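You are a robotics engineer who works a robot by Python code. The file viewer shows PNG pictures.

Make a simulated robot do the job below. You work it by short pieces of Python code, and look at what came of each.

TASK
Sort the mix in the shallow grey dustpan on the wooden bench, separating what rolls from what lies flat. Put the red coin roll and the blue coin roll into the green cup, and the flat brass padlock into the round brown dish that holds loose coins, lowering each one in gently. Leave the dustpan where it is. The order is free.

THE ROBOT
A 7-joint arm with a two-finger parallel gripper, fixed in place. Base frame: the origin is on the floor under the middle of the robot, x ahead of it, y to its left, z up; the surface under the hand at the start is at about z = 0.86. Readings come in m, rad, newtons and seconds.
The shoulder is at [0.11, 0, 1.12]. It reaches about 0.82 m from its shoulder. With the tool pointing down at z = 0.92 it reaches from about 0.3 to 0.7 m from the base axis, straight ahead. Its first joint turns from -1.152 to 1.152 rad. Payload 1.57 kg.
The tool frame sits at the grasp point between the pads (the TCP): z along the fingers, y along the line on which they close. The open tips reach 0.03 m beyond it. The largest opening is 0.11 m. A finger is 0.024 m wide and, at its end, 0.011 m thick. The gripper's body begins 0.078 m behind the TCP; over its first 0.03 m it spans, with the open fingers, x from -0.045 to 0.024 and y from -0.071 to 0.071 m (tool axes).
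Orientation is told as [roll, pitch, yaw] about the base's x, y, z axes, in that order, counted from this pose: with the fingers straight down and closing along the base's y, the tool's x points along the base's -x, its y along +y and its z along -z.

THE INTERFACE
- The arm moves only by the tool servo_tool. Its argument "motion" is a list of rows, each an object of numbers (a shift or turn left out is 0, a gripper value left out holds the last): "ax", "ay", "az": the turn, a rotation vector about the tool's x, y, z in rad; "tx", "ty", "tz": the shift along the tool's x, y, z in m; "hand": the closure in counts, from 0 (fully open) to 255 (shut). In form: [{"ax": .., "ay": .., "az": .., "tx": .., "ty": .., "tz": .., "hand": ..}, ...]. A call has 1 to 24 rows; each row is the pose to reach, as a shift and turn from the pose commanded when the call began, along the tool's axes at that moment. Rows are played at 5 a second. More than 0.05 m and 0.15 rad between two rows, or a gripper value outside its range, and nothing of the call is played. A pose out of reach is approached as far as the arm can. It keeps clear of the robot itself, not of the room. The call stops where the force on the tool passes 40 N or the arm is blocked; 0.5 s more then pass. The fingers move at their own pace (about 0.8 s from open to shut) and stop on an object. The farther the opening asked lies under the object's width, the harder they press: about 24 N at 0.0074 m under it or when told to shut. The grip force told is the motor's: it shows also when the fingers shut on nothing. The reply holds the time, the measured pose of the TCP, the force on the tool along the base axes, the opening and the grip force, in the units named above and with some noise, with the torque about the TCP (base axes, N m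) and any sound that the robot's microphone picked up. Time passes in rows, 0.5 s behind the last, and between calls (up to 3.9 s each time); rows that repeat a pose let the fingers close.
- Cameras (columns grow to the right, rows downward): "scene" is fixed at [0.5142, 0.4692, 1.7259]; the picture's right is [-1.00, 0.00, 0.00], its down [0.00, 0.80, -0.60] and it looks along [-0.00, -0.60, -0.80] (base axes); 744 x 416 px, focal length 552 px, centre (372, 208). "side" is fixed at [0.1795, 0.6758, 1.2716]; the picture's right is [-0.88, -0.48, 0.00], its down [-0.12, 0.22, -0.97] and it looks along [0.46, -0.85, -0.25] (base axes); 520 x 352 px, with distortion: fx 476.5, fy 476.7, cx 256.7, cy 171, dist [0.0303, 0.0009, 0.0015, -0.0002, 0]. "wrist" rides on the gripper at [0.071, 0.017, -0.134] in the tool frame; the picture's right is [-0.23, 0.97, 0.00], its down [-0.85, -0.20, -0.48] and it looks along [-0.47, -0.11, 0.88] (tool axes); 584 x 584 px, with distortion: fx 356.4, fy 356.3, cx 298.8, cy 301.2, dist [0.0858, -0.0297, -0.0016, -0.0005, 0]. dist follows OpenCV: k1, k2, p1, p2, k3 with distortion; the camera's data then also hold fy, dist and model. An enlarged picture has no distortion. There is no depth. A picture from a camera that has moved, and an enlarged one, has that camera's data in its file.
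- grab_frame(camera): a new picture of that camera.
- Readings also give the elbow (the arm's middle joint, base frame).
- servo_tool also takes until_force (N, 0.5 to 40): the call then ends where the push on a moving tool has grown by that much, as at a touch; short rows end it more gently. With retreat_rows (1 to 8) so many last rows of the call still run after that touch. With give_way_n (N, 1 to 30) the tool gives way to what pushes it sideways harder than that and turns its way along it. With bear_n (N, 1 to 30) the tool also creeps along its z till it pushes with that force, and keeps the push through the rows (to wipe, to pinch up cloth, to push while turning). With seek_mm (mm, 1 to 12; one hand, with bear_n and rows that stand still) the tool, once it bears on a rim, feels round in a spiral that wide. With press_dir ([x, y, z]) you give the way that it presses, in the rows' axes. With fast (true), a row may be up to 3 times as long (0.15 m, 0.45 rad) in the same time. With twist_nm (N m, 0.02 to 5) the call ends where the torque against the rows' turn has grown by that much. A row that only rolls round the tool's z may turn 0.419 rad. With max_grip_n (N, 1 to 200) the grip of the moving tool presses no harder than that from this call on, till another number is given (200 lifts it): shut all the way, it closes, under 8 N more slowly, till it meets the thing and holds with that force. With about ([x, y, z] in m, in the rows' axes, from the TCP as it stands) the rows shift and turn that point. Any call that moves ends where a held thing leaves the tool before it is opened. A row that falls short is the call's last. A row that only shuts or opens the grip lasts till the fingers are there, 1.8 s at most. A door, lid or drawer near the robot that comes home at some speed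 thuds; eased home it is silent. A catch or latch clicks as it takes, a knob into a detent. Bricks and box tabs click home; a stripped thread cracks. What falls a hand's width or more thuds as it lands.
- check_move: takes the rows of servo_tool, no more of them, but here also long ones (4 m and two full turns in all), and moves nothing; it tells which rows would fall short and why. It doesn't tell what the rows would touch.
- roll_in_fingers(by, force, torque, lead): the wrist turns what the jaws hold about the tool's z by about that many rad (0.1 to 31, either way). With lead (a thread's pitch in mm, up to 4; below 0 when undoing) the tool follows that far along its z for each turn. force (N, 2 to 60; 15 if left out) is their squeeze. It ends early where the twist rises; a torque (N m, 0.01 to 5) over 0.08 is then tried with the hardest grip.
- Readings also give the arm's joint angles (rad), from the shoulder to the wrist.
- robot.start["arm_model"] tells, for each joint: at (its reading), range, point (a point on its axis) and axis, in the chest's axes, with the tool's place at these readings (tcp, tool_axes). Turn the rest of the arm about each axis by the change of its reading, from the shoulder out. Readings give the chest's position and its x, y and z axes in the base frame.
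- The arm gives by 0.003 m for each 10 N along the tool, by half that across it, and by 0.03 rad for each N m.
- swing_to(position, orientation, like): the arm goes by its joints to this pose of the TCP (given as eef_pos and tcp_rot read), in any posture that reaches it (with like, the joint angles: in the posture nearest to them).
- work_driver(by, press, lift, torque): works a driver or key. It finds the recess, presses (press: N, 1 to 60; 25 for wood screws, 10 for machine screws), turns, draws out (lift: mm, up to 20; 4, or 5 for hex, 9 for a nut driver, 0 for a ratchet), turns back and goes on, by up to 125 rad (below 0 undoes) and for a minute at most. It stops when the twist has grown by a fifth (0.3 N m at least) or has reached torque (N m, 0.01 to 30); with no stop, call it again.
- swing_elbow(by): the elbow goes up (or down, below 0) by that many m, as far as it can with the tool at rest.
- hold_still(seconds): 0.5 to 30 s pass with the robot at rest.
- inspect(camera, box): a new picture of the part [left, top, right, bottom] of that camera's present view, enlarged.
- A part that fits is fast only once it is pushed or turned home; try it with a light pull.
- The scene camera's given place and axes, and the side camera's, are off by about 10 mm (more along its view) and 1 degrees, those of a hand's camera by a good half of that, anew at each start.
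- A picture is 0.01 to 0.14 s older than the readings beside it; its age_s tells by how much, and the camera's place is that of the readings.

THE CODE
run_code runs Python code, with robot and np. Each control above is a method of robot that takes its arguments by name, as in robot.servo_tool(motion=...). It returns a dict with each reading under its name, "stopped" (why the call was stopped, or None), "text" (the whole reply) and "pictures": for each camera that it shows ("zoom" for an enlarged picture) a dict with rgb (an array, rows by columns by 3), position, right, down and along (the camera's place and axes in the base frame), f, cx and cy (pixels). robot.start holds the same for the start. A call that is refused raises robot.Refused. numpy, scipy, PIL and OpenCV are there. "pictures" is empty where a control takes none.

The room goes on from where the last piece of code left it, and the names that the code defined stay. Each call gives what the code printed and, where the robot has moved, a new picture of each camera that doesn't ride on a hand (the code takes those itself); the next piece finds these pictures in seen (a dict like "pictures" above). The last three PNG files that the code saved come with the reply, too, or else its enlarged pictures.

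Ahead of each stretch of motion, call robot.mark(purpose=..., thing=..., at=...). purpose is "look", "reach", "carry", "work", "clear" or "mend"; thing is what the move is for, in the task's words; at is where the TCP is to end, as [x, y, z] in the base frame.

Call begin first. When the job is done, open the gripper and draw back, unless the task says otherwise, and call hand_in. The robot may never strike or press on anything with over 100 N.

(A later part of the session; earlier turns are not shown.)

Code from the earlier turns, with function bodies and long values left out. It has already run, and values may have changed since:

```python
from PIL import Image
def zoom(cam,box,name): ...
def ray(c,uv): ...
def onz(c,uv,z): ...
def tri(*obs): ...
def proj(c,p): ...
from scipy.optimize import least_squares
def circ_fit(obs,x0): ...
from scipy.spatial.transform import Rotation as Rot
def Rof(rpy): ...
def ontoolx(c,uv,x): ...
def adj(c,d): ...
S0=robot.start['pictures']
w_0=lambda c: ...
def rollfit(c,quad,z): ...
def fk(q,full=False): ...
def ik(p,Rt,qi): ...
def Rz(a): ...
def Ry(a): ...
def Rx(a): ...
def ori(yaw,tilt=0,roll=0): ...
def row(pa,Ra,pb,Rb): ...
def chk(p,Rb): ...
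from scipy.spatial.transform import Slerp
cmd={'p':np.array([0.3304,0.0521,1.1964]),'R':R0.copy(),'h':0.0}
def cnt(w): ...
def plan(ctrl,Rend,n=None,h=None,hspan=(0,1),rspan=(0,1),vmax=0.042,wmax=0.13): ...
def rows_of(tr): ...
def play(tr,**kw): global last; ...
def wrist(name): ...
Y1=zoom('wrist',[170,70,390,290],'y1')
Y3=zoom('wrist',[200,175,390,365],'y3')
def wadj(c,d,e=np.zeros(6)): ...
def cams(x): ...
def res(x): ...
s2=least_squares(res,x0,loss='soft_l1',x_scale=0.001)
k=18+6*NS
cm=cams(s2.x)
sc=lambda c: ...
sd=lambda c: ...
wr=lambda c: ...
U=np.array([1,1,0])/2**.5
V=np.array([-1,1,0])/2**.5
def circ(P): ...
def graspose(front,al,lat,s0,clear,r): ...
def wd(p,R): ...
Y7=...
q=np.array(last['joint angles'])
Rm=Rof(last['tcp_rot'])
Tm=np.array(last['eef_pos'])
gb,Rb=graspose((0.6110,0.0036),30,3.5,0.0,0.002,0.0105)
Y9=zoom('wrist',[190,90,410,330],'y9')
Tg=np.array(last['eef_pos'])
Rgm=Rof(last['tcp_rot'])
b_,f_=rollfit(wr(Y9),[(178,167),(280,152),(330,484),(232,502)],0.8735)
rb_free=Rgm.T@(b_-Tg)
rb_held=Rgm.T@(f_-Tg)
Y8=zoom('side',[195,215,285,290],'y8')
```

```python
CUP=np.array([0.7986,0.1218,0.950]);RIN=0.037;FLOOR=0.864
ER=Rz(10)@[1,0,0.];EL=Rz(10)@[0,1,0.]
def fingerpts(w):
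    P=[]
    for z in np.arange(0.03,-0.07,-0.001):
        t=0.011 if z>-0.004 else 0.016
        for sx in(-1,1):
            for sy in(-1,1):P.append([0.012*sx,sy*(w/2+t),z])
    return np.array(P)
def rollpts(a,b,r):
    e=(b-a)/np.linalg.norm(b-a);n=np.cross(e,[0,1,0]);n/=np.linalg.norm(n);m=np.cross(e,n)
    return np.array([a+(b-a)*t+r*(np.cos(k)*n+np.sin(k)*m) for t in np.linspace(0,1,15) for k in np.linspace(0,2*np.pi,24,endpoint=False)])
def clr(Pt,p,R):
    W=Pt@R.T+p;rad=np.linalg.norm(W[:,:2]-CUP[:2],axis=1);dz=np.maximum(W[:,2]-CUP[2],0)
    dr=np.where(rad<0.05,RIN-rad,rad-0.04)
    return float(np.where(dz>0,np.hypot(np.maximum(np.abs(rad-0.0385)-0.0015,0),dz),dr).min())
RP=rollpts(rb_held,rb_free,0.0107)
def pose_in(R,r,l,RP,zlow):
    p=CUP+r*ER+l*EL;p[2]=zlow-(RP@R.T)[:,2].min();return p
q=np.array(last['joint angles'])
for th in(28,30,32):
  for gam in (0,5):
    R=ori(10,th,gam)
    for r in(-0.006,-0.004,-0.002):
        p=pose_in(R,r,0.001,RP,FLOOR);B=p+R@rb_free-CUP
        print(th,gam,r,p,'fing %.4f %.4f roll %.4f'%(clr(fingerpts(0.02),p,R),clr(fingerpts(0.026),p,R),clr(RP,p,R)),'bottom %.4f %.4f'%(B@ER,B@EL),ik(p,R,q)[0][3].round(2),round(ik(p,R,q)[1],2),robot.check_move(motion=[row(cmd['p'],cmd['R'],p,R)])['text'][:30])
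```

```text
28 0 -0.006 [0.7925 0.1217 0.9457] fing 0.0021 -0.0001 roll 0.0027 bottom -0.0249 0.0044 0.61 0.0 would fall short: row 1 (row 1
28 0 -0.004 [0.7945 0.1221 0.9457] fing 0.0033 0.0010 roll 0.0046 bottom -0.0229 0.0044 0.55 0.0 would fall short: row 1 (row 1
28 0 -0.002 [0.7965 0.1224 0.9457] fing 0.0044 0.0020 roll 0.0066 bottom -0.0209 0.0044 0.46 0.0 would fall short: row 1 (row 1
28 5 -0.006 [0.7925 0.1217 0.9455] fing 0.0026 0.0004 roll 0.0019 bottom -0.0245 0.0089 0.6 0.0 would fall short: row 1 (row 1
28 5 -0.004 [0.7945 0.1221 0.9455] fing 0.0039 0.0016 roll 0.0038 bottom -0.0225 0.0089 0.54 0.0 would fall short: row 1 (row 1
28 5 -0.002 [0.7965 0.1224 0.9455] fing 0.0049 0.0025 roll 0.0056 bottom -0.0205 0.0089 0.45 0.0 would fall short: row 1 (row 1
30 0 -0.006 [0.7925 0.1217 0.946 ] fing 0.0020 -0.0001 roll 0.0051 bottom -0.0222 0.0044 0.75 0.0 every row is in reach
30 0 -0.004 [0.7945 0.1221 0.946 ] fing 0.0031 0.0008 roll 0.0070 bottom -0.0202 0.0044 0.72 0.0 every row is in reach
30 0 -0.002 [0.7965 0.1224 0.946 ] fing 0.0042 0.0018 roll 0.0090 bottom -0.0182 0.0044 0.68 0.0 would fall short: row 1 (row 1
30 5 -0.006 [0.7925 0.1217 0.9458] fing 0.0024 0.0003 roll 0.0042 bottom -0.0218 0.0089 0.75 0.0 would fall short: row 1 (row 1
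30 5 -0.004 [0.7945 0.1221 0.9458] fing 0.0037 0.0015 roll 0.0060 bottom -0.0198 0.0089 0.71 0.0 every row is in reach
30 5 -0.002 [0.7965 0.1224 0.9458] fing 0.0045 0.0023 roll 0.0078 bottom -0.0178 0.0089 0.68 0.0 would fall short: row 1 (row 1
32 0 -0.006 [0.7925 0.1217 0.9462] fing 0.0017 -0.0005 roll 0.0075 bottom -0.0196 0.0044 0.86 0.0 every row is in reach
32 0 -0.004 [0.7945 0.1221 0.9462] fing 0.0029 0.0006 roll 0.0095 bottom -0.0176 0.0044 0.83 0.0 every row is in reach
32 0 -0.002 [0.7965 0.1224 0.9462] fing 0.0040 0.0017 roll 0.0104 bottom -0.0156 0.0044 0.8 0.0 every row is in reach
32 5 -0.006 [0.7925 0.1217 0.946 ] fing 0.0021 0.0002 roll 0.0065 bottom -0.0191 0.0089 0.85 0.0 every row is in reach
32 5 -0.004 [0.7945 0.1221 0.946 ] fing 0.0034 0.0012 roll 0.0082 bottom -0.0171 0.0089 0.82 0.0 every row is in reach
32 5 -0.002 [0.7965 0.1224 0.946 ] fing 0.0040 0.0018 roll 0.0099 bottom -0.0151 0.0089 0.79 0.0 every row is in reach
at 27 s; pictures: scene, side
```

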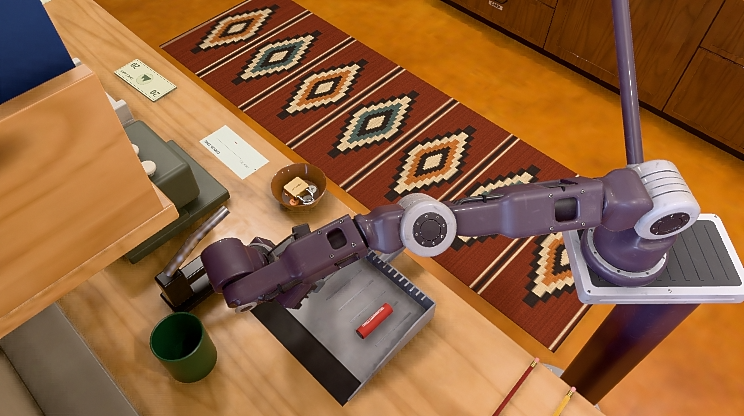

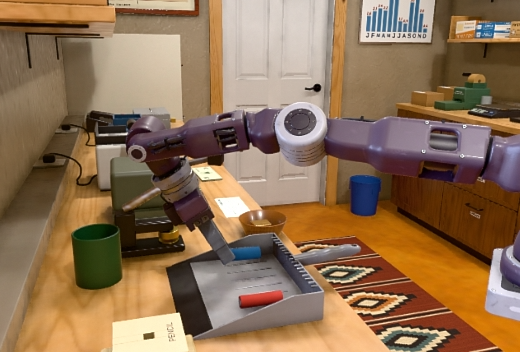

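```python
SH=np.array([0.6922,0.1523,1.29]);EH=np.array([0.7424,-0.0717,1.002])
def shelfd(p):
    d=p-SH;return float(np.linalg.norm([min(d@U,0),max(d@V,0),min(d[2],0)]))
def report(tr,RP,w,q):
    for p,R,h in tr:
        q,e=ik(p,R,q);ps=fk(q,True)[2];w6=ps[5]
        print(p,'wrist',w6,'shelf %.3f'%shelfd(w6),'emb %.3f'%min(np.linalg.norm(p-t*R[:,2]-EH) for t in(0,0.05,0.1,0.15)),'roll %.4f low %.3f'%(clr(RP,p,R),(RP@R.T+p)[:,2].min()),'fing %.4f'%clr(fingerpts(w),p,R),'q4 %.2f e %.1f'%(q[3],e))
Ra=ori(10,46,4);pa=pose_in(Ra,-0.006,0.0,RP,0.964)
tr=plan([[0.655,0.04,0.97],pa-0.07*ER+[0,-0.01,0.008],pa],Ra,wmax=0.12)
print(len(tr),robot.check_move(motion=rows_of(tr))['text']);report(tr,RP,0.02,q)
```

```text
19 every row is in reach
[0.6164 0.0107 0.9233] wrist [0.6898 0.102  1.1294] shelf 0.165 emb 0.154 roll 0.1764 low 0.887 fing 0.1288 q4 0.45 e 0.0
[0.6197 0.0133 0.9273] wrist [0.6887 0.1004 1.1366] shelf 0.158 emb 0.153 roll 0.1716 low 0.889 fing 0.1280 q4 0.51 e 0.0
[0.6248 0.0172 0.9335] wrist [0.6866 0.0979 1.1476] shelf 0.149 emb 0.151 roll 0.1638 low 0.892 fing 0.1273 q4 0.57 e 0.0
[0.6317 0.0225 0.9416] wrist [0.6834 0.0947 1.1613] shelf 0.137 emb 0.149 roll 0.1534 low 0.896 fing 0.1271 q4 0.64 e 0.0
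[0.64   0.029  0.9512] wrist [0.679  0.0911 1.1766] shelf 0.125 emb 0.148 roll 0.1405 low 0.900 fing 0.1249 q4 0.71 e 0.0
[0.6496 0.0364 0.962 ] wrist [0.6734 0.0874 1.1922] shelf 0.114 emb 0.148 roll 0.1256 low 0.906 fing 0.1192 q4 0.78 e 0.0
[0.6603 0.0446 0.9735] wrist [0.6667 0.0838 1.2072] shelf 0.106 emb 0.145 roll 0.1090 low 0.912 fing 0.1087 q4 0.84 e 0.0
[0.6721 0.0534 0.9854] wrist [0.6592 0.0807 1.2204] shelf 0.102 emb 0.144 roll 0.0912 low 0.918 fing 0.0937 q4 0.91 e 0.0
[0.6847 0.0625 0.9971] wrist [0.6513 0.0784 1.2312] shelf 0.100 emb 0.146 roll 0.0741 low 0.926 fing 0.0763 q4 0.98 e 0.0
[0.698  0.0717 1.0084] wrist [0.6437 0.077  1.239 ] shelf 0.101 emb 0.150 roll 0.0604 low 0.933 fing 0.0624 q4 1.04 e 0.0
[0.7118 0.0808 1.0187] wrist [0.6368 0.0768 1.2435] shelf 0.104 emb 0.156 roll 0.0528 low 0.940 fing 0.0550 q4 1.10 e 0.0
[0.7259 0.0895 1.0277] wrist [0.6311 0.0778 1.2446] shelf 0.106 emb 0.164 roll 0.0432 low 0.947 fing 0.0559 q4 1.15 e 0.0
[0.74   0.0975 1.0349] wrist [0.627  0.0796 1.2425] shelf 0.108 emb 0.172 roll 0.0293 low 0.953 fing 0.0555 q4 1.19 e 0.0
[0.7536 0.1046 1.0402] wrist [0.6246 0.0821 1.2377] shelf 0.111 emb 0.181 roll 0.0128 low 0.958 fing 0.0581 q4 1.22 e 0.0
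[0.7661 0.1105 1.0435] wrist [0.6235 0.0848 1.231 ] shelf 0.113 emb 0.188 roll 0.0125 low 0.961 fing 0.0625 q4 1.24 e 0.0
[0.777  0.1151 1.0449] wrist [0.6235 0.0874 1.2234] shelf 0.116 emb 0.195 roll 0.0193 low 0.963 fing 0.0650 q4 1.25 e 0.0
[0.7854 0.1183 1.0451] wrist [0.624  0.0894 1.2163] shelf 0.118 emb 0.200 roll 0.0249 low 0.964 fing 0.0663 q4 1.25 e 0.0
[0.7908 0.1201 1.0448] wrist [0.6246 0.0907 1.2112] shelf 0.121 emb 0.202 roll 0.0266 low 0.964 fing 0.0663 q4 1.26 e 0.0
[0.7927 0.1208 1.0446] wrist [0.6248 0.0912 1.2093] shelf 0.122 emb 0.202 roll 0.0259 low 0.964 fing 0.0661 q4 1.26 e 0.0
at 27 s; pictures: scene, side
```

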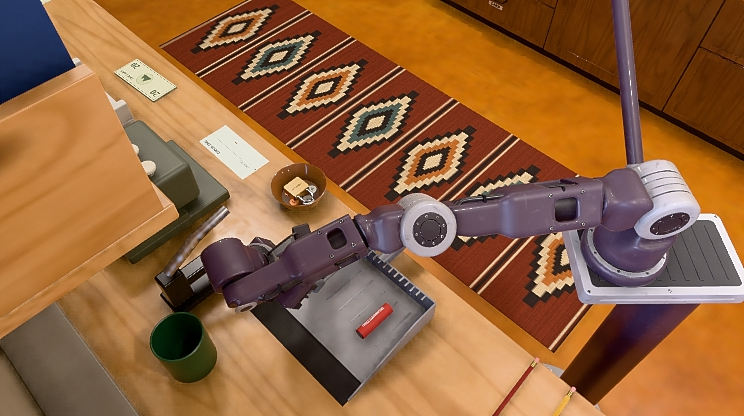

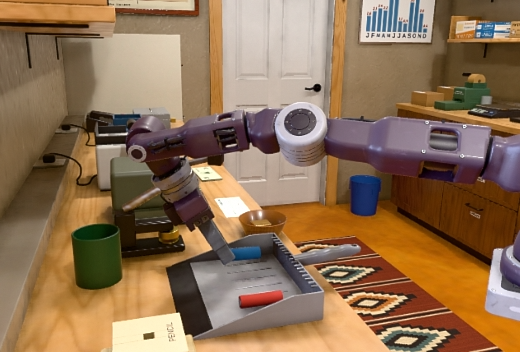

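```python
tr=plan([[0.655,0.04,0.962],pa-0.06*ER+[0,-0.01,0.02],pa],Ra,wmax=0.12)
c=robot.check_move(motion=rows_of(tr))['text'];print(c,min(clr(RP,p,R) for p,R,h in tr))
if 'every row' in c:
    robot.mark(purpose='carry',thing='blue coin roll',at=[0.797,0.122,0.946])
    play(tr)
    W6=wrist('w6');Y11=zoom('side',[30,150,170,300],'y11');Y12=zoom('scene',[100,270,260,395],'y12')
```

```text
every row is in reach 0.014540700160644623
clock: 31.0
eef_pos: [0.7935, 0.1191, 1.045]
tcp_rot: [0.071, -0.798, 0.073]
ft_force: [-0.2, 0.3, -1.6]
ft_torque: [0.01, 0.03, -0.01]
gripper_width: 0.02
grasp_force: 23.2
joint angles: [-0.056, 0.942, 0.335, 1.283, -1.15, 0.274, 1.066]
elbow: [0.3962, 0.0243, 1.2951]
joints allow a turn about the tool's z of: [3.316, -4.189]
chest position: [0.1095, -0.0003, 1.1199]
chest axes: [[1.0, 0.0, 0.0], [0.0, 1.0, 0.0], [0.0, 0.0, 1.0]]
aim [0.7927 0.1208 1.0446]
y11 (353, 520, 3) 1126.9 628.2 49.6
y12 (416, 744, 3) 1838.8 1011.0 -206.3
at 31 s; pictures: scene, side, w6.png, y11.png, y12.png
```

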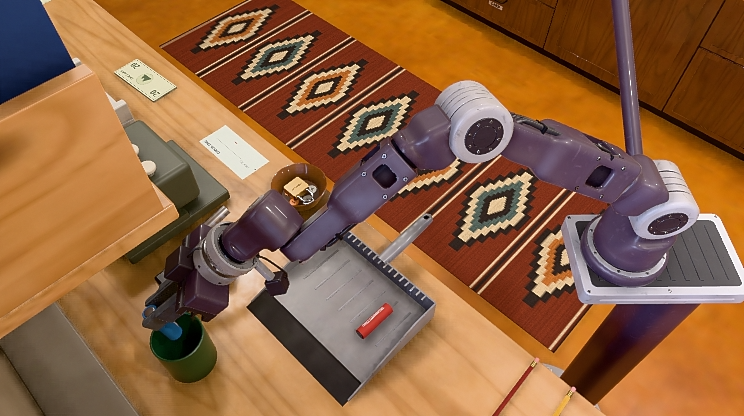

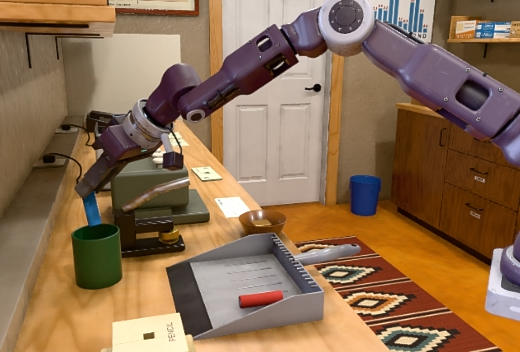

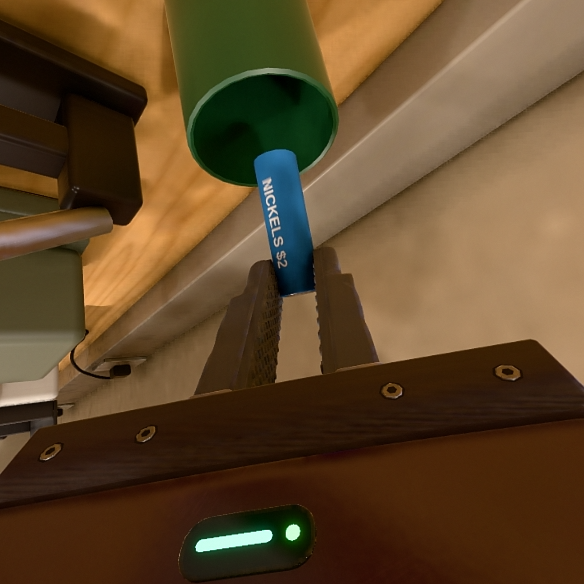

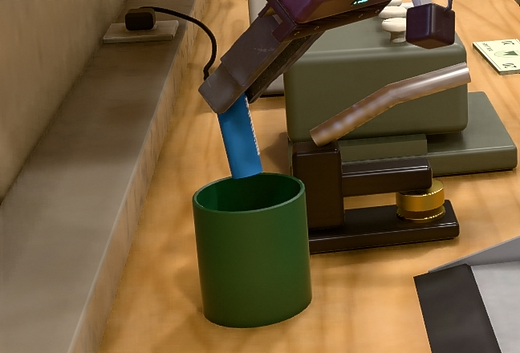

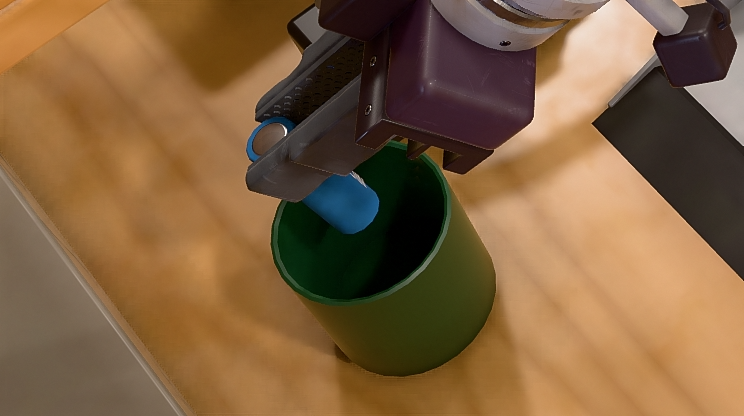

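```python
Y13=zoom('wrist',[170,35,360,225],'y13')
Rm=Rof(last['tcp_rot']);Tm=np.array(last['eef_pos'])
print('held end scene',proj(sc(Y12),Tm+Rm@rb_held),'free',proj(sc(Y12),Tm+Rm@rb_free),'side free',proj(sd(Y11),Tm+Rm@rb_free))
print('finger corners side',[proj(sd(Y11),Tm+Rm@[a,0.019,0.03]).round(1) for a in (-0.012,0.012)],'scene',[proj(sc(Y12),Tm+Rm@[a,0.019,0.03]).round(1) for a in (-0.012,0.012)])
for z in(0.948,0.95,0.952):print(z,circ([onz(wr(W6),k_,z) for k_ in [(187,135),(200,100),(230,77),(272,68),(310,77),(332,98),(338,122),(326,153),(305,171),(245,185),(215,177),(195,158)]]))
```

```text
y13 (584, 584, 3) 1109.1 394.7 806.8
held end scene [261.3231 139.0373] free [349.7906 215.503 ] side free [242.9559 172.2612]
finger corners side [array([196.2,  86.1]), array([216.1, 112.1])] scene [array([237.7, 183.3]), array([292.9, 198.1])]
0.948 (array([0.8024, 0.1235, 0.0394]), array([ 0.0003,  0.0001,  0.0001, -0.0001, -0.0002, -0.0002,  0.0002,
        0.0005, -0.0001, -0.0005,  0.0003, -0.0002]))
0.95 (array([0.8001, 0.1235, 0.0388]), array([ 0.0003,  0.0001,  0.0001, -0.0001, -0.0002, -0.0002,  0.0002,
        0.0005, -0.0001, -0.0005,  0.0003, -0.0002]))
0.952 (array([0.7978, 0.1234, 0.0383]), array([ 0.0002,  0.0001,  0.0001, -0.0001, -0.0002, -0.0002,  0.0002,
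        0.0005, -0.0001, -0.0005,  0.0003, -0.0002]))
at 31 s; pictures: y13.png
```

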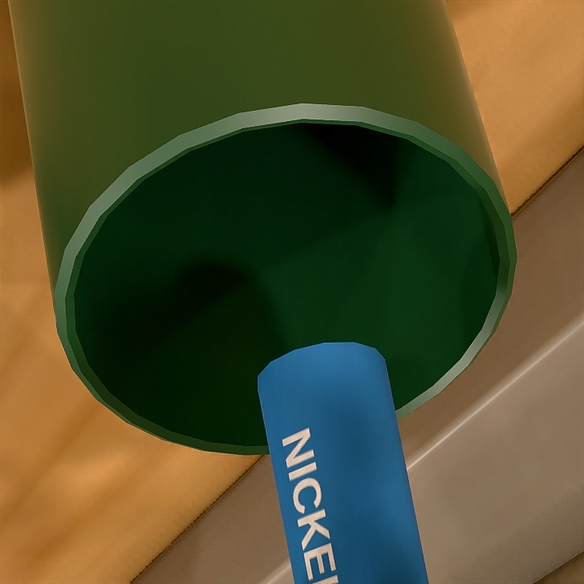

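```python
print(circ([onz(wr(Y13),k_,0.949) for k_ in [(53,305),(62,252),(90,206),(135,163),(205,120),(305,103),(360,108),(440,133),(478,162),(503,197),(516,240),(513,280),(498,322),(470,362),(436,392),(245,454),(185,445),(135,428),(95,396),(65,350)]]))
CUP=np.array([0.8014,0.1230,0.950])
q=np.array(last['joint angles'])
Rf=ori(10,32,4);pf=pose_in(Rf,-0.002,0.0,RP,FLOOR)
Rmid=ori(10,35,4);pm=pose_in(Rmid,-0.003,0.0,RP,FLOOR+0.038)
tr=plan([pm],Rmid,n=8)
c=robot.check_move(motion=rows_of(tr+[((pm+pf)/2,ori(10,33.5,4),None),(pf,Rf,None)]))['text'];print(c);report(tr+[(pf,Rf,None)],RP,0.02,q)
if 'every row' in c:
    robot.mark(purpose='carry',thing='blue coin roll',at=pf.tolist())
    play(tr)
    Y13=zoom('wrist',[160,90,420,350],'y13');Y11=zoom('side',[45,180,155,295],'y11');Y12=zoom('scene',[120,295,240,390],'y12')
    Rm=Rof(last['tcp_rot']);Tm=np.array(last['eef_pos'])
    print('finger corners side',[proj(sd(Y11),Tm+Rm@[a,0.019,0.03]).round(1) for a in (-0.012,0.012)],'scene',[proj(sc(Y12),Tm+Rm@[a,0.019,0.03]).round(1) for a in (-0.012,0.012)],proj(sc(Y12),Tm+Rm@rb_held))
```

```text
(array([0.8015, 0.1234, 0.0395]), array([ 0.0002,  0.0002, -0.0001, -0.0002,  0.0004, -0.0001, -0.0004,
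       -0.    ,  0.0001,  0.0001,  0.0003,  0.0001,  0.    , -0.    ,
       -0.0004,  0.0001, -0.0002,  0.0004, -0.0001, -0.0003]))
every row is in reach
[0.7929 0.1208 1.042 ] wrist [0.6264 0.0915 1.2081] shelf 0.121 emb 0.201 roll 0.0249 low 0.961 fing 0.0635 q4 1.26 e 0.0
[0.7936 0.121  1.0352] wrist [0.6306 0.0923 1.2049] shelf 0.121 emb 0.200 roll 0.0209 low 0.954 fing 0.0566 q4 1.23 e 0.0
[0.7945 0.1213 1.0255] wrist [0.6368 0.0935 1.2002] shelf 0.121 emb 0.198 roll 0.0178 low 0.944 fing 0.0472 q4 1.18 e 0.0
[0.7956 0.1216 1.0144] wrist [0.644  0.0949 1.1946] shelf 0.121 emb 0.195 roll 0.0167 low 0.933 fing 0.0367 q4 1.12 e 0.0
[0.7966 0.1219 1.0033] wrist [0.6514 0.0963 1.1888] shelf 0.122 emb 0.194 roll 0.0155 low 0.921 fing 0.0270 q4 1.06 e 0.0
[0.7975 0.1222 0.9936] wrist [0.658  0.0976 1.1836] shelf 0.124 emb 0.193 roll 0.0143 low 0.911 fing 0.0197 q4 0.99 e 0.0
[0.7982 0.1224 0.9867] wrist [0.6627 0.0985 1.1797] shelf 0.125 emb 0.193 roll 0.0135 low 0.905 fing 0.0158 q4 0.94 e 0.0
[0.7984 0.1225 0.9841] wrist [0.6646 0.0989 1.1783] shelf 0.126 emb 0.193 roll 0.0132 low 0.902 fing 0.0149 q4 0.92 e 0.0
[0.7994 0.1227 0.946 ] wrist [0.6757 0.1009 1.147 ] shelf 0.151 emb 0.187 roll 0.0104 low 0.864 fing 0.0041 q4 0.79 e 0.0
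clock: 32.9
eef_pos: [0.7977, 0.1221, 0.9849]
tcp_rot: [0.052, -0.609, 0.085]
ft_force: [0.7, 0.1, -1.2]
ft_torque: [0.01, 0.01, 0.0]
gripper_width: 0.02
grasp_force: 23.7
joint angles: [-0.014, 1.178, 0.658, 0.92, -0.998, 0.67, 0.674]
elbow: [0.4282, 0.0222, 1.2296]
joints allow a turn about the tool's z of: [2.793, -3.665]
chest position: [0.1095, -0.0003, 1.1199]
chest axes: [[1.0, 0.0, 0.0], [0.0, 1.0, 0.0], [0.0, 0.0, 1.0]]
aim [0.7984 0.1225 0.9841]
y13 (584, 584, 3) 810.1 311.1 470.0
y11 (353, 520, 3) 1468.9 740.3 -27.1
y12 (416, 744, 3) 2419.4 1212.8 -381.0
finger corners side [array([182. , 133.4]), array([211.3, 162. ])] scene [array([256.4, 224.3]), array([329.3, 235.5])] [282.7494 166.5848]
at 33 s; pictures: scene, side, y13.png, y11.png, y12.png
```

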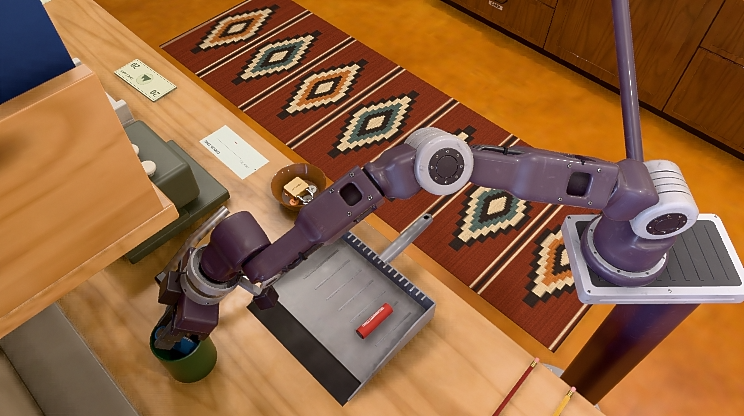

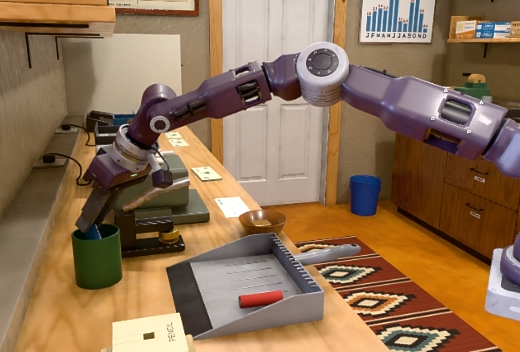

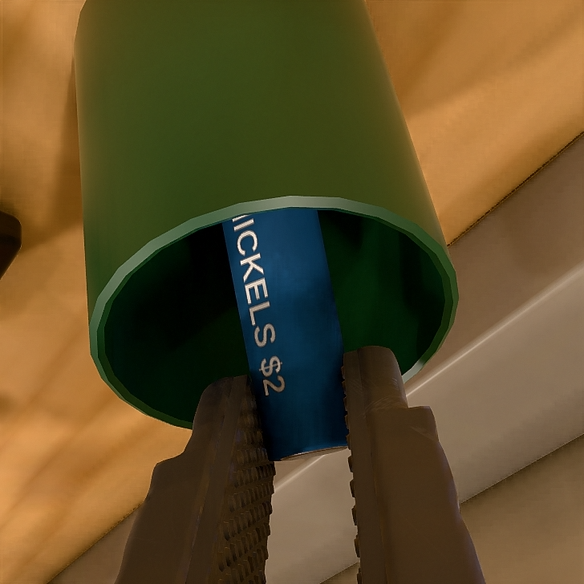

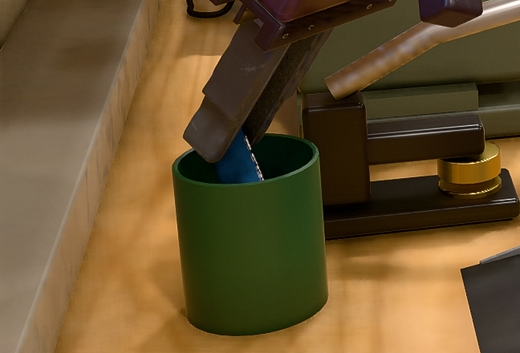

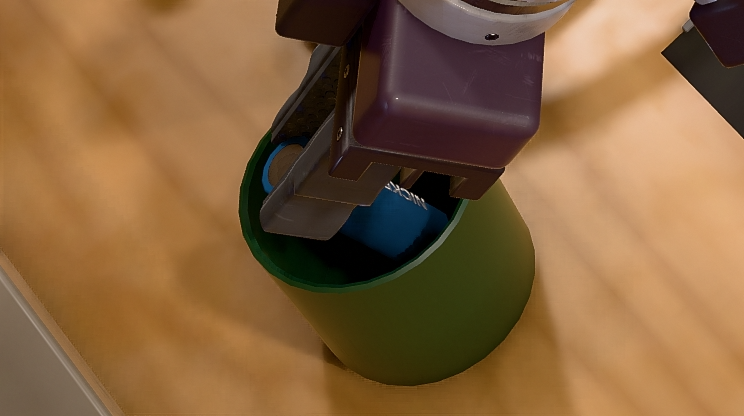

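```python
for z in(0.948,0.949,0.95,0.951):print(z,circ([onz(wr(Y13),k_,z) for k_ in [(89,345),(91,310),(113,274),(160,237),(232,205),(296,195),(350,199),(410,219),(442,246),(458,285),(455,320),(440,350),(420,373),(180,427),(140,411),(105,382)]]))
print(Tm,cmd['p'])
```

```text
0.948 (array([0.8049, 0.1239, 0.0404]), array([ 0.0001,  0.0004,  0.0002, -0.0003,  0.    ,  0.0001, -0.0001,
        0.    , -0.0001, -0.0003, -0.0001,  0.0001,  0.0004, -0.0002,
       -0.0002, -0.0001]))
0.949 (array([0.8035, 0.1239, 0.04  ]), array([ 0.0001,  0.0004,  0.0002, -0.0003,  0.    ,  0.0001, -0.0001,
        0.    , -0.0001, -0.0003, -0.0001,  0.0001,  0.0004, -0.0002,
       -0.0002, -0.0001]))
0.95 (array([0.8022, 0.1239, 0.0397]), array([ 0.0001,  0.0004,  0.0002, -0.0003,  0.    ,  0.0001, -0.0001,
        0.    , -0.0001, -0.0003, -0.0001,  0.0001,  0.0004, -0.0002,
       -0.0002, -0.0001]))
0.951 (array([0.8009, 0.1239, 0.0393]), array([ 0.0001,  0.0004,  0.0002, -0.0003,  0.    ,  0.0001, -0.0001,
        0.    , -0.0001, -0.0003, -0.0001,  0.0001,  0.0004, -0.0002,
       -0.0002, -0.0001]))
[0.7977 0.1221 0.9849] [0.7984 0.1225 0.9841]
at 33 s; pictures: none, as the robot has not moved
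```

```python
def descend(pm,Rmid,pf,Rf,zs):
    sl=Slerp([0,1],Rot.from_matrix([Rmid,Rf]));tr=[]
    for z in zs:
        a=float(np.clip((pm[2]-z)/(pm[2]-pf[2]-0.008),0,1));p=pm*(1-a)+pf*a;p[2]=z;tr.append((p,sl(a).as_matrix(),None))
    return tr
zs=[0.982,0.978,0.974,0.970,0.966,0.962,0.958,0.955,0.953]+list(np.arange(0.9518,0.939,-0.001))
tr=descend(pm,Rmid,pf,Rf,zs);print(len(tr),robot.check_move(motion=rows_of(tr))['text'])
robot.mark(purpose='carry',thing='blue coin roll',at=pf.tolist())
play(tr,until_force=1.5)
Y13=zoom('wrist',[160,130,440,410],'y13');Y11=zoom('side',[45,180,155,295],'y11');Y12=zoom('scene',[120,295,240,390],'y12')
```

```text
22 every row is in reach
clock: 37.0
eef_pos: [0.7993, 0.1232, 0.9455]
tcp_rot: [0.041, -0.557, 0.093]
ft_force: [-0.4, -0.1, 0.0]
ft_torque: [-0.02, 0.02, 0.03]
gripper_width: 0.02
grasp_force: 23.6
joint angles: [-0.04, 1.279, 0.681, 0.801, -0.988, 0.723, 0.607]
elbow: [0.4353, 0.0265, 1.1961]
joints allow a turn about the tool's z of: [2.793, -3.665]
chest position: [0.1095, -0.0003, 1.1199]
chest axes: [[1.0, 0.0, 0.0], [0.0, 1.0, 0.0], [0.0, 0.0, 1.0]]
stopped in row 18: the force on the tool changed by as much as was asked; the commanded pose now lies on the row's line, as far along as the tool got
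aim [0.7993 0.1232 0.9455]
y13 (584, 584, 3) 752.9 289.3 355.0
y11 (353, 520, 3) 1468.9 740.3 -27.1
y12 (416, 744, 3) 2419.4 1212.8 -381.0
at 37 s; pictures: scene, side, y13.png, y11.png, y12.png
```

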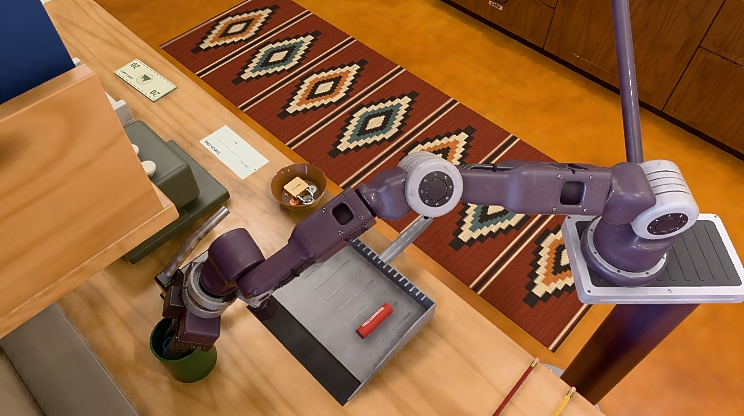

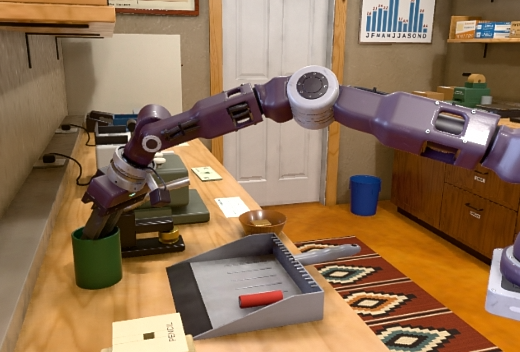

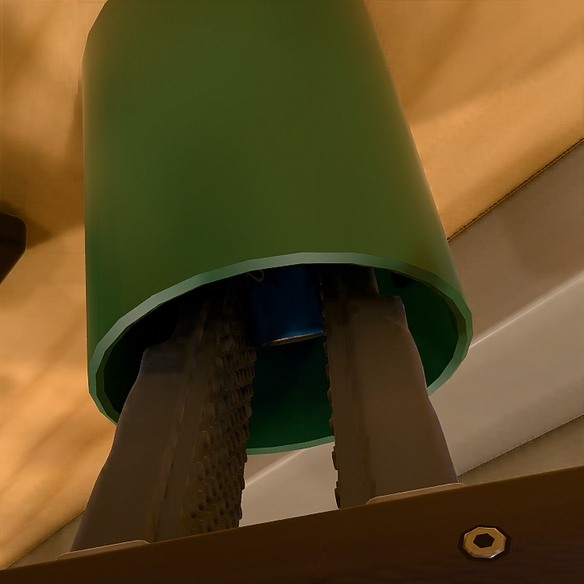

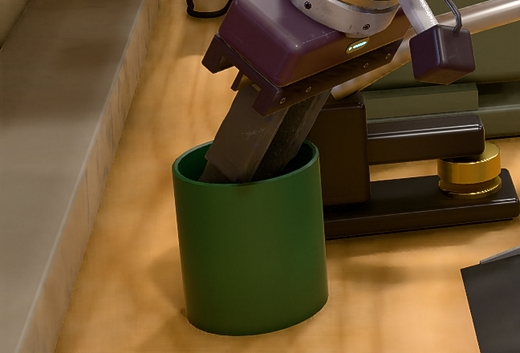

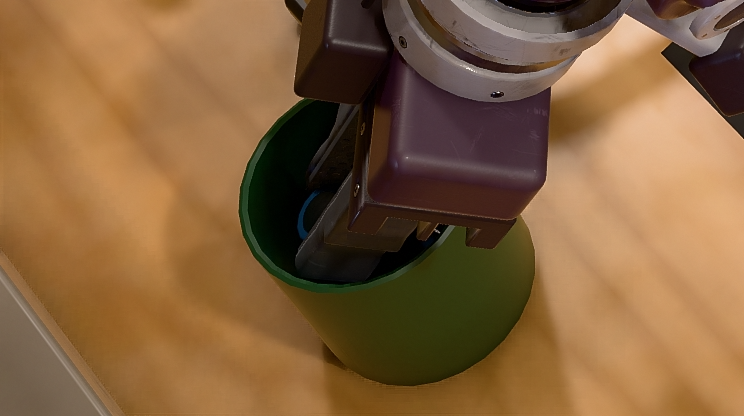

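```python
cmd['p']=np.array([pf[0],pf[1],0.9455]);cmd['R']=Rf
out=cmd['p']+[0,0,0.055]-0.018*ER
robot.mark(purpose='clear',thing='blue coin roll',at=out.tolist())
play([(cmd['p'],Rf,cnt(0.0245))]*4)
if last['grasp_force']<2:
    tr=plan([cmd['p']+[0,0,0.03]-0.003*ER,out],ori(10,33,4),n=7)
    print([round(clr(fingerpts(0.025),p,R),4) for p,R,h in tr])
    play(tr)
Y13=zoom('wrist',[150,70,410,330],'y13');Y12=zoom('scene',[135,305,225,385],'y12')
Image.fromarray((255*(Y12['rgb']/255.)**0.5).astype('uint8')).save('y12g.png')
```

```text
clock: 38.4
eef_pos: [0.7993, 0.1232, 0.9455]
tcp_rot: [0.041, -0.557, 0.093]
ft_force: [0.8, 0.0, -0.6]
mean force: [-0.13, -0.19, -0.14]
ft_torque: [0.01, 0.0, 0.03]
gripper_width: 0.0251
grasp_force: 0.0
joint angles: [-0.04, 1.279, 0.681, 0.801, -0.988, 0.723, 0.607]
elbow: [0.4353, 0.0265, 1.1961]
joints allow a turn about the tool's z of: [2.793, -3.665]
chest position: [0.1095, -0.0003, 1.1199]
chest axes: [[1.0, 0.0, 0.0], [0.0, 1.0, 0.0], [0.0, 0.0, 1.0]]
aim [0.7994 0.1227 0.9455]
[0.003, 0.0041, 0.0059, 0.0125, 0.0146, 0.0185, 0.0204]
clock: 40.3
eef_pos: [0.7818, 0.1217, 1.0011]
tcp_rot: [0.045, -0.578, 0.089]
ft_force: [-0.4, -0.2, 0.2]
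ft_torque: [-0.02, 0.02, -0.01]
gripper_width: 0.0251
grasp_force: 0.0
joint angles: [-0.003, 1.105, 0.641, 1.0, -0.949, 0.691, 0.677]
elbow: [0.4209, 0.0161, 1.2532]
joints allow a turn about the tool's z of: [2.967, -3.84]
chest position: [0.1095, -0.0003, 1.1199]
chest axes: [[1.0, 0.0, 0.0], [0.0, 1.0, 0.0], [0.0, 0.0, 1.0]]
aim [0.7817 0.1195 1.0005]
y13 (584, 584, 3) 809.8 333.2 513.7
y12 (416, 744, 3) 2873.0 1370.4 -504.4
at 40 s; pictures: scene, side, y13.png, y12.png, y12g.png
```

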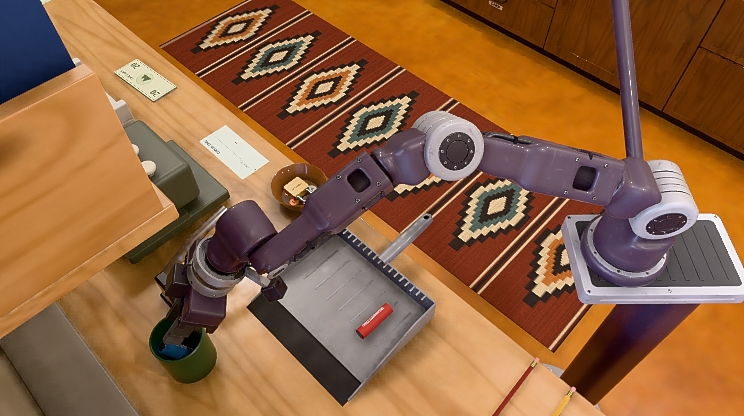

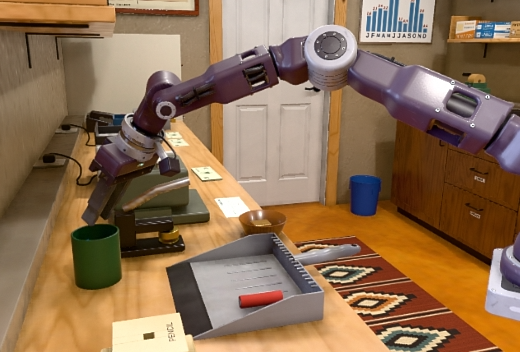

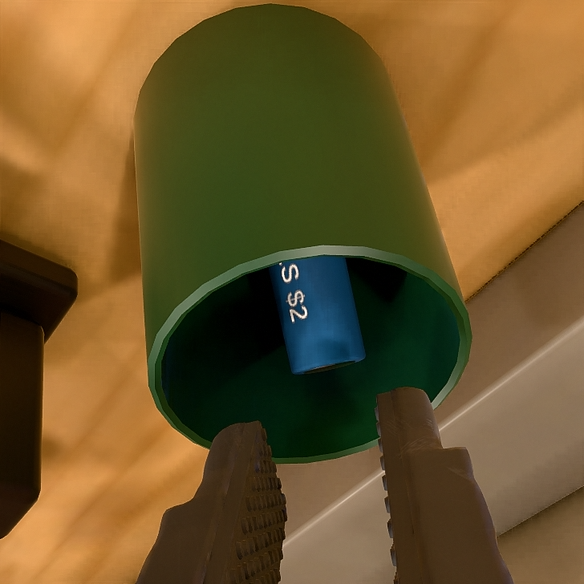

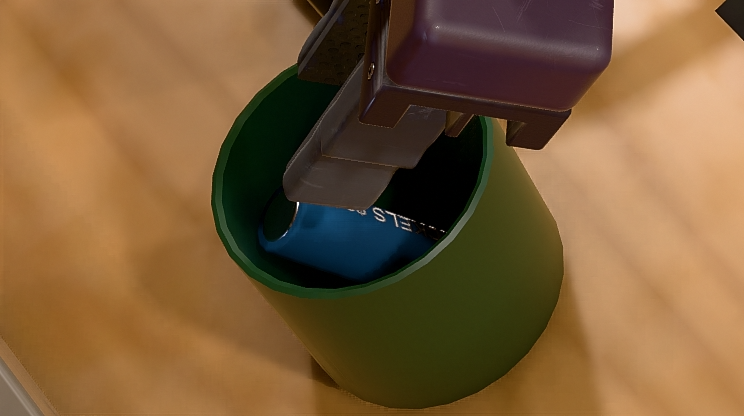

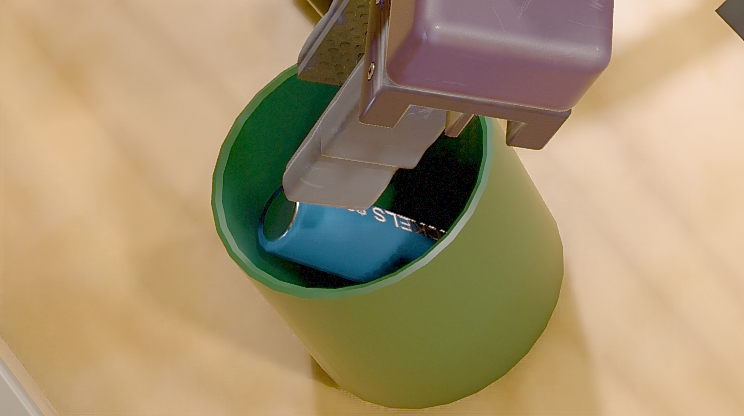

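```python
cs=circ([onz(sc(Y12),k_,0.9494) for k_ in [(211,205),(217,160),(252,100),(290,68),(493,150),(478,210),(440,255),(385,287),(320,298),(260,284),(225,248)]])[0]
cw=circ([onz(wr(Y13),k_,0.9497) for k_ in [(147,378),(152,340),(176,305),(228,268),(318,245),(385,252),(440,278),(466,310),(472,345),(455,385),(330,461),(290,464),(200,446),(162,415)]])[0]
print(cs,cw)
cS=adj(sc(Y12),np.r_[CUP[:2]-cs[:2],0,0,0,0]);cW=adj(wr(Y13),np.r_[CUP[:2]-cw[:2],0,0,0,0])
def bl(x):
    e=np.array([np.sin(x[2])*np.cos(x[3]),np.sin(x[2])*np.sin(x[3]),np.cos(x[2])]);B=np.array([x[0],x[1],0.8637+0.0107*np.sin(x[2])]);return B,e
def rb(x):
    B,e=bl(x);r=[]
    for c,uvs in((cS,[(275,253),(365,282),(372,207),(447,234)]),(cW,[(270,266),(292,368),(346,257),(365,355)])):
        for uv in uvs:
            o,d=ray(c,uv);n=np.cross(d,e);r.append(abs((B-o)@n)/np.linalg.norm(n)-0.0107)
    for c,uv in((cS,(281,219)),(cW,(329,366))):
        o,d=ray(c,uv);r+=list(np.cross(B+0.07*e-o,d))
    return np.array(r)*1000
sb=least_squares(rb,[0.787,0.127,0.75,0.15],x_scale=[0.001,0.001,0.02,0.02]);BB,Be=bl(sb.x);BT=BB+0.07*Be
loc=lambda p:np.array([(p-CUP)@ER,(p-CUP)@EL,p[2]-FLOOR])
print(np.degrees(sb.x[2:]),sb.fun.round(1),loc(BB),loc(BT))
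def dblue(W):
    d=W-BB;a=d@Be;rr=np.linalg.norm(d-np.outer(a,Be),axis=1)-0.0107;ax=np.maximum(-a,a-0.07)
    return float(np.where((rr>0)&(ax>0),np.hypot(rr,ax),np.maximum(rr,ax)).min())
def tippts(w): return np.array([[x,sy*(w/2+t),z] for x in np.linspace(-0.012,0.012,7) for sy in(-1,1) for t in(0,0.005,0.011) for z in(0.03,0.025,0.02)])
def redends(al,s0=0.0,h=0.007):
    a=np.radians(al);e=np.array([np.cos(a),0,np.sin(a)]);A=np.array([-0.012+h*np.sin(a),0,0.03-h*np.cos(a)])+s0*e;return A,A+0.07*e
FP=fingerpts(0.0225);TP=tippts(0.0185)
from scipy.optimize import minimize
def solve(RPr,m=0.001,starts=((0,0,0,-20),(-0.003,-0.005,20,-20),(0,-0.005,-10,-35))):
    def mk(x):
        R=ori(10+x[3],x[4],x[5]);return pose_in(R,x[0]/1000,x[1]/1000,RPr,FLOOR+x[2]/1000),R
    def cons(x):
        p,R=mk(x);return 1000*np.array([clr(FP,p,R)-m,clr(RPr,p,R)-m,dblue(RPr@R.T+p),dblue(TP@R.T+p)-m,0.578-wd(p,R)])
    best=None
    for r,l,ps,ga in starts:
        s_=minimize(lambda x:x[2],[r*1000,l*1000,15,ps,33,ga],method='COBYLA',constraints=[{'type':'ineq','fun':cons},{'type':'ineq','fun':lambda x:x[2]+3}],options={'rhobeg':3,'maxiter':600})
        if cons(s_.x).min()>-0.3 and(best is None or s_.x[2]<best[2]):best=s_.x
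    return best,cons(best),mk(best)
for al in(25,30,35,40,45):
    a_,b_=redends(al);x,c,(p,R)=solve(rollpts(a_,b_,0.0097));print(al,x.round(1),c.round(1),loc(p+R@a_),loc(p+R@b_))
```

```text
[0.7991 0.1225 0.0398] [0.8019 0.1245 0.0396]
[36.2162  3.0925] [-0.6 -0.7 -0.  -0.2 -0.2 -0.1  0.3 -0.1  0.7 -0.2  0.3 -0.1 -0.1 -0.1] [-0.014   0.0059  0.006 ] [0.027  0.0009 0.0625]
25 [ -7.    0.   12.  -27.5  40.3 -19.2] [ 1.1  3.5  0.   0.  13.5] [ 0.0137 -0.0074  0.078 ] [-0.0194 -0.0137  0.0167]
30 [-10.6  -5.4   5.3 -10.2  32.2 -11. ] [ 0.  -0.1  0.   0.3  8.8] [ 0.0092 -0.0073  0.0713] [-0.0241 -0.0131  0.01  ]
35 [-11.8  -3.7   2.1 -19.2  31.4 -16.6] [0.  0.  0.  0.  1.6] [ 0.0071 -0.0079  0.0692] [-0.0228 -0.0148  0.0063]
40 [-11.2  -5.4   0.  -17.1  30.8 -20.7] [-0.   0.   0.  -0.   0.5] [ 0.0074 -0.0084  0.0682] [-0.0174 -0.0206  0.0039]
45 [-11.6  -6.7   0.3 -12.3  29.7 -23.5] [-0.  -0.  -0.   2.1  0. ] [ 0.0066 -0.0078  0.0692] [-0.0121 -0.024   0.0037]
at 40 s; pictures: none, as the robot has not moved
```

```python
print('pencil box',[onz(cm(2,S0['wrist']),k_,z) for k_,z in(((492,240),0.86),((545,185),0.92),((545,265),0.96))],tri((cm(2,S0['wrist']),(545,265)),(sd(S0['side']),(180,313))))
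gr,Rr=graspose((0.5271,0.0876),40,0,-0.001,0.0008,0.0095)
prer=gr+[0,0,0.04]
q=np.array(last['joint angles'])
tr=plan([cmd['p']-0.05*ER+[0,0,-0.002],[0.66,0.105,0.945],prer+[0.03,0.01,0.005],prer],Rr,h=cnt(0.034),wmax=0.13)
print(len(tr),robot.check_move(motion=rows_of(tr+[(gr,Rr,None)]))['text']);report(tr,TP,0.03,q)
```

```text
pencil box [array([0.4759, 0.2855, 0.86  ]), array([0.3979, 0.3107, 0.92  ]), array([0.4731, 0.2952, 0.96  ])] (array([0.4756, 0.2925, 0.9722]), [0.0084, 0.0084])
17 every row is in reach
[0.7792 0.1191 1.0003] wrist [0.6545 0.0971 1.2007] shelf 0.111 emb 0.191 roll 0.0208 low 0.968 fing 0.0187 q4 0.99 e 0.0
[0.772  0.1179 0.9995] wrist [0.6542 0.0973 1.2041] shelf 0.108 emb 0.190 roll 0.0177 low 0.967 fing 0.0170 q4 0.99 e 0.0
[0.7609 0.1163 0.9971] wrist [0.6543 0.0981 1.2079] shelf 0.105 emb 0.188 roll 0.0149 low 0.965 fing 0.0160 q4 0.98 e 0.0
[0.7467 0.1144 0.9929] wrist [0.6549 0.1002 1.2109] shelf 0.101 emb 0.186 roll 0.0159 low 0.960 fing 0.0197 q4 0.96 e 0.0
[0.73   0.1126 0.987 ] wrist [0.6562 0.104  1.2121] shelf 0.098 emb 0.185 roll 0.0169 low 0.954 fing 0.0200 q4 0.93 e 0.0
[0.7114 0.1108 0.9801] wrist [0.658  0.1097 1.211 ] shelf 0.096 emb 0.186 roll 0.0318 low 0.947 fing 0.0331 q4 0.89 e 0.0
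[0.6912 0.1091 0.9726] wrist [0.66   0.1175 1.2074] shelf 0.095 emb 0.190 roll 0.0530 low 0.940 fing 0.0530 q4 0.85 e 0.0
[0.67   0.1076 0.9651] wrist [0.6617 0.1271 1.2012] shelf 0.097 emb 0.197 roll 0.0757 low 0.933 fing 0.0750 q4 0.81 e 0.0
[0.6483 0.1061 0.9581] wrist [0.6626 0.1381 1.1925] shelf 0.103 emb 0.206 roll 0.0982 low 0.925 fing 0.0947 q4 0.78 e 0.0
[0.6267 0.1047 0.952 ] wrist [0.6622 0.15   1.1819] shelf 0.112 emb 0.215 roll 0.1208 low 0.918 fing 0.1120 q4 0.76 e 0.0
[0.6058 0.1032 0.9468] wrist [0.6605 0.162  1.1698] shelf 0.125 emb 0.225 roll 0.1427 low 0.913 fing 0.1264 q4 0.75 e 0.0
[0.5863 0.1017 0.9427] wrist [0.6574 0.1735 1.1571] shelf 0.139 emb 0.236 roll 0.1634 low 0.909 fing 0.1379 q4 0.76 e 0.0
[0.5689 0.1001 0.9396] wrist [0.6533 0.1836 1.1447] shelf 0.154 emb 0.246 roll 0.1820 low 0.907 fing 0.1476 q4 0.78 e 0.0
[0.5542 0.0983 0.9374] wrist [0.649  0.1918 1.1335] shelf 0.167 emb 0.255 roll 0.1977 low 0.905 fing 0.1567 q4 0.81 e 0.0
[0.543  0.0964 0.9359] wrist [0.645  0.1976 1.1244] shelf 0.178 emb 0.261 roll 0.2098 low 0.904 fing 0.1643 q4 0.83 e 0.0
[0.536  0.0948 0.9349] wrist [0.6422 0.2008 1.1183] shelf 0.185 emb 0.265 roll 0.2175 low 0.904 fing 0.1693 q4 0.85 e 0.0
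[0.5335 0.094  0.9345] wrist [0.6412 0.2018 1.116 ] shelf 0.188 emb 0.266 roll 0.2202 low 0.904 fing 0.1711 q4 0.86 e 0.0
at 40 s; pictures: scene, side
```

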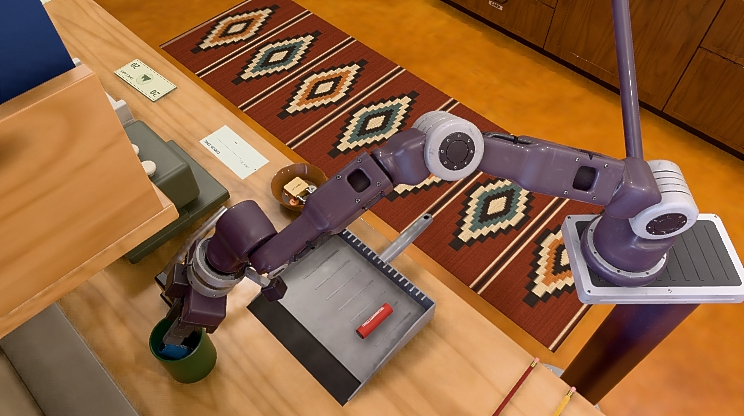

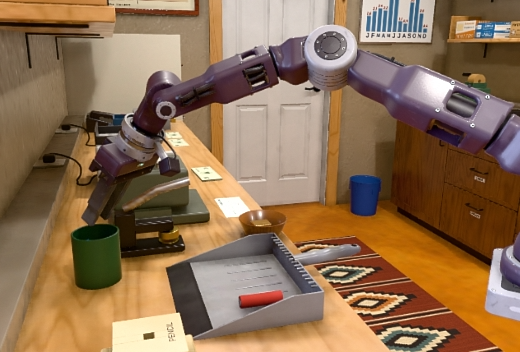

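```python
robot.mark(purpose='reach',thing='red coin roll',at=gr.tolist())
play(tr)
Y7=zoom('wrist',[190,110,410,350],'y7');Y8=zoom('side',[205,245,305,325],'y8');Y12=zoom('scene',[135,305,225,385],'y12')
Rm=Rof(last['tcp_rot']);Tm=np.array(last['eef_pos'])
print([proj(sd(Y8),Tm+Rm@[a,0.017+0.009,0.03]).round(1) for a in (-0.012,0.012)])
```

```text
clock: 43.9
eef_pos: [0.5335, 0.0944, 0.936]
tcp_rot: [-0.002, 0.697, 0.785]
ft_force: [0.0, -0.2, -0.5]
ft_torque: [0.03, 0.01, -0.04]
gripper_width: 0.0339
grasp_force: 0.1
joint angles: [-0.194, 1.314, 0.771, 0.859, -0.805, 1.902, 0.007]
elbow: [0.4302, 0.0813, 1.1886]
joints allow a turn about the tool's z of: [3.316, -3.142]
chest position: [0.1095, -0.0003, 1.1199]
chest axes: [[1.0, 0.0, 0.0], [0.0, 1.0, 0.0], [0.0, 0.0, 1.0]]
aim [0.5335 0.094  0.9345]
y7 (584, 584, 3) 883.6 288.9 463.0
y8 (353, 520, 3) 2117.8 267.5 -328.1
y12 (416, 744, 3) 2873.0 1370.4 -504.4
[array([212.7, 205.6]), array([264.6, 158.1])]
at 44 s; pictures: scene, side, y7.png, y8.png, y12.png
```

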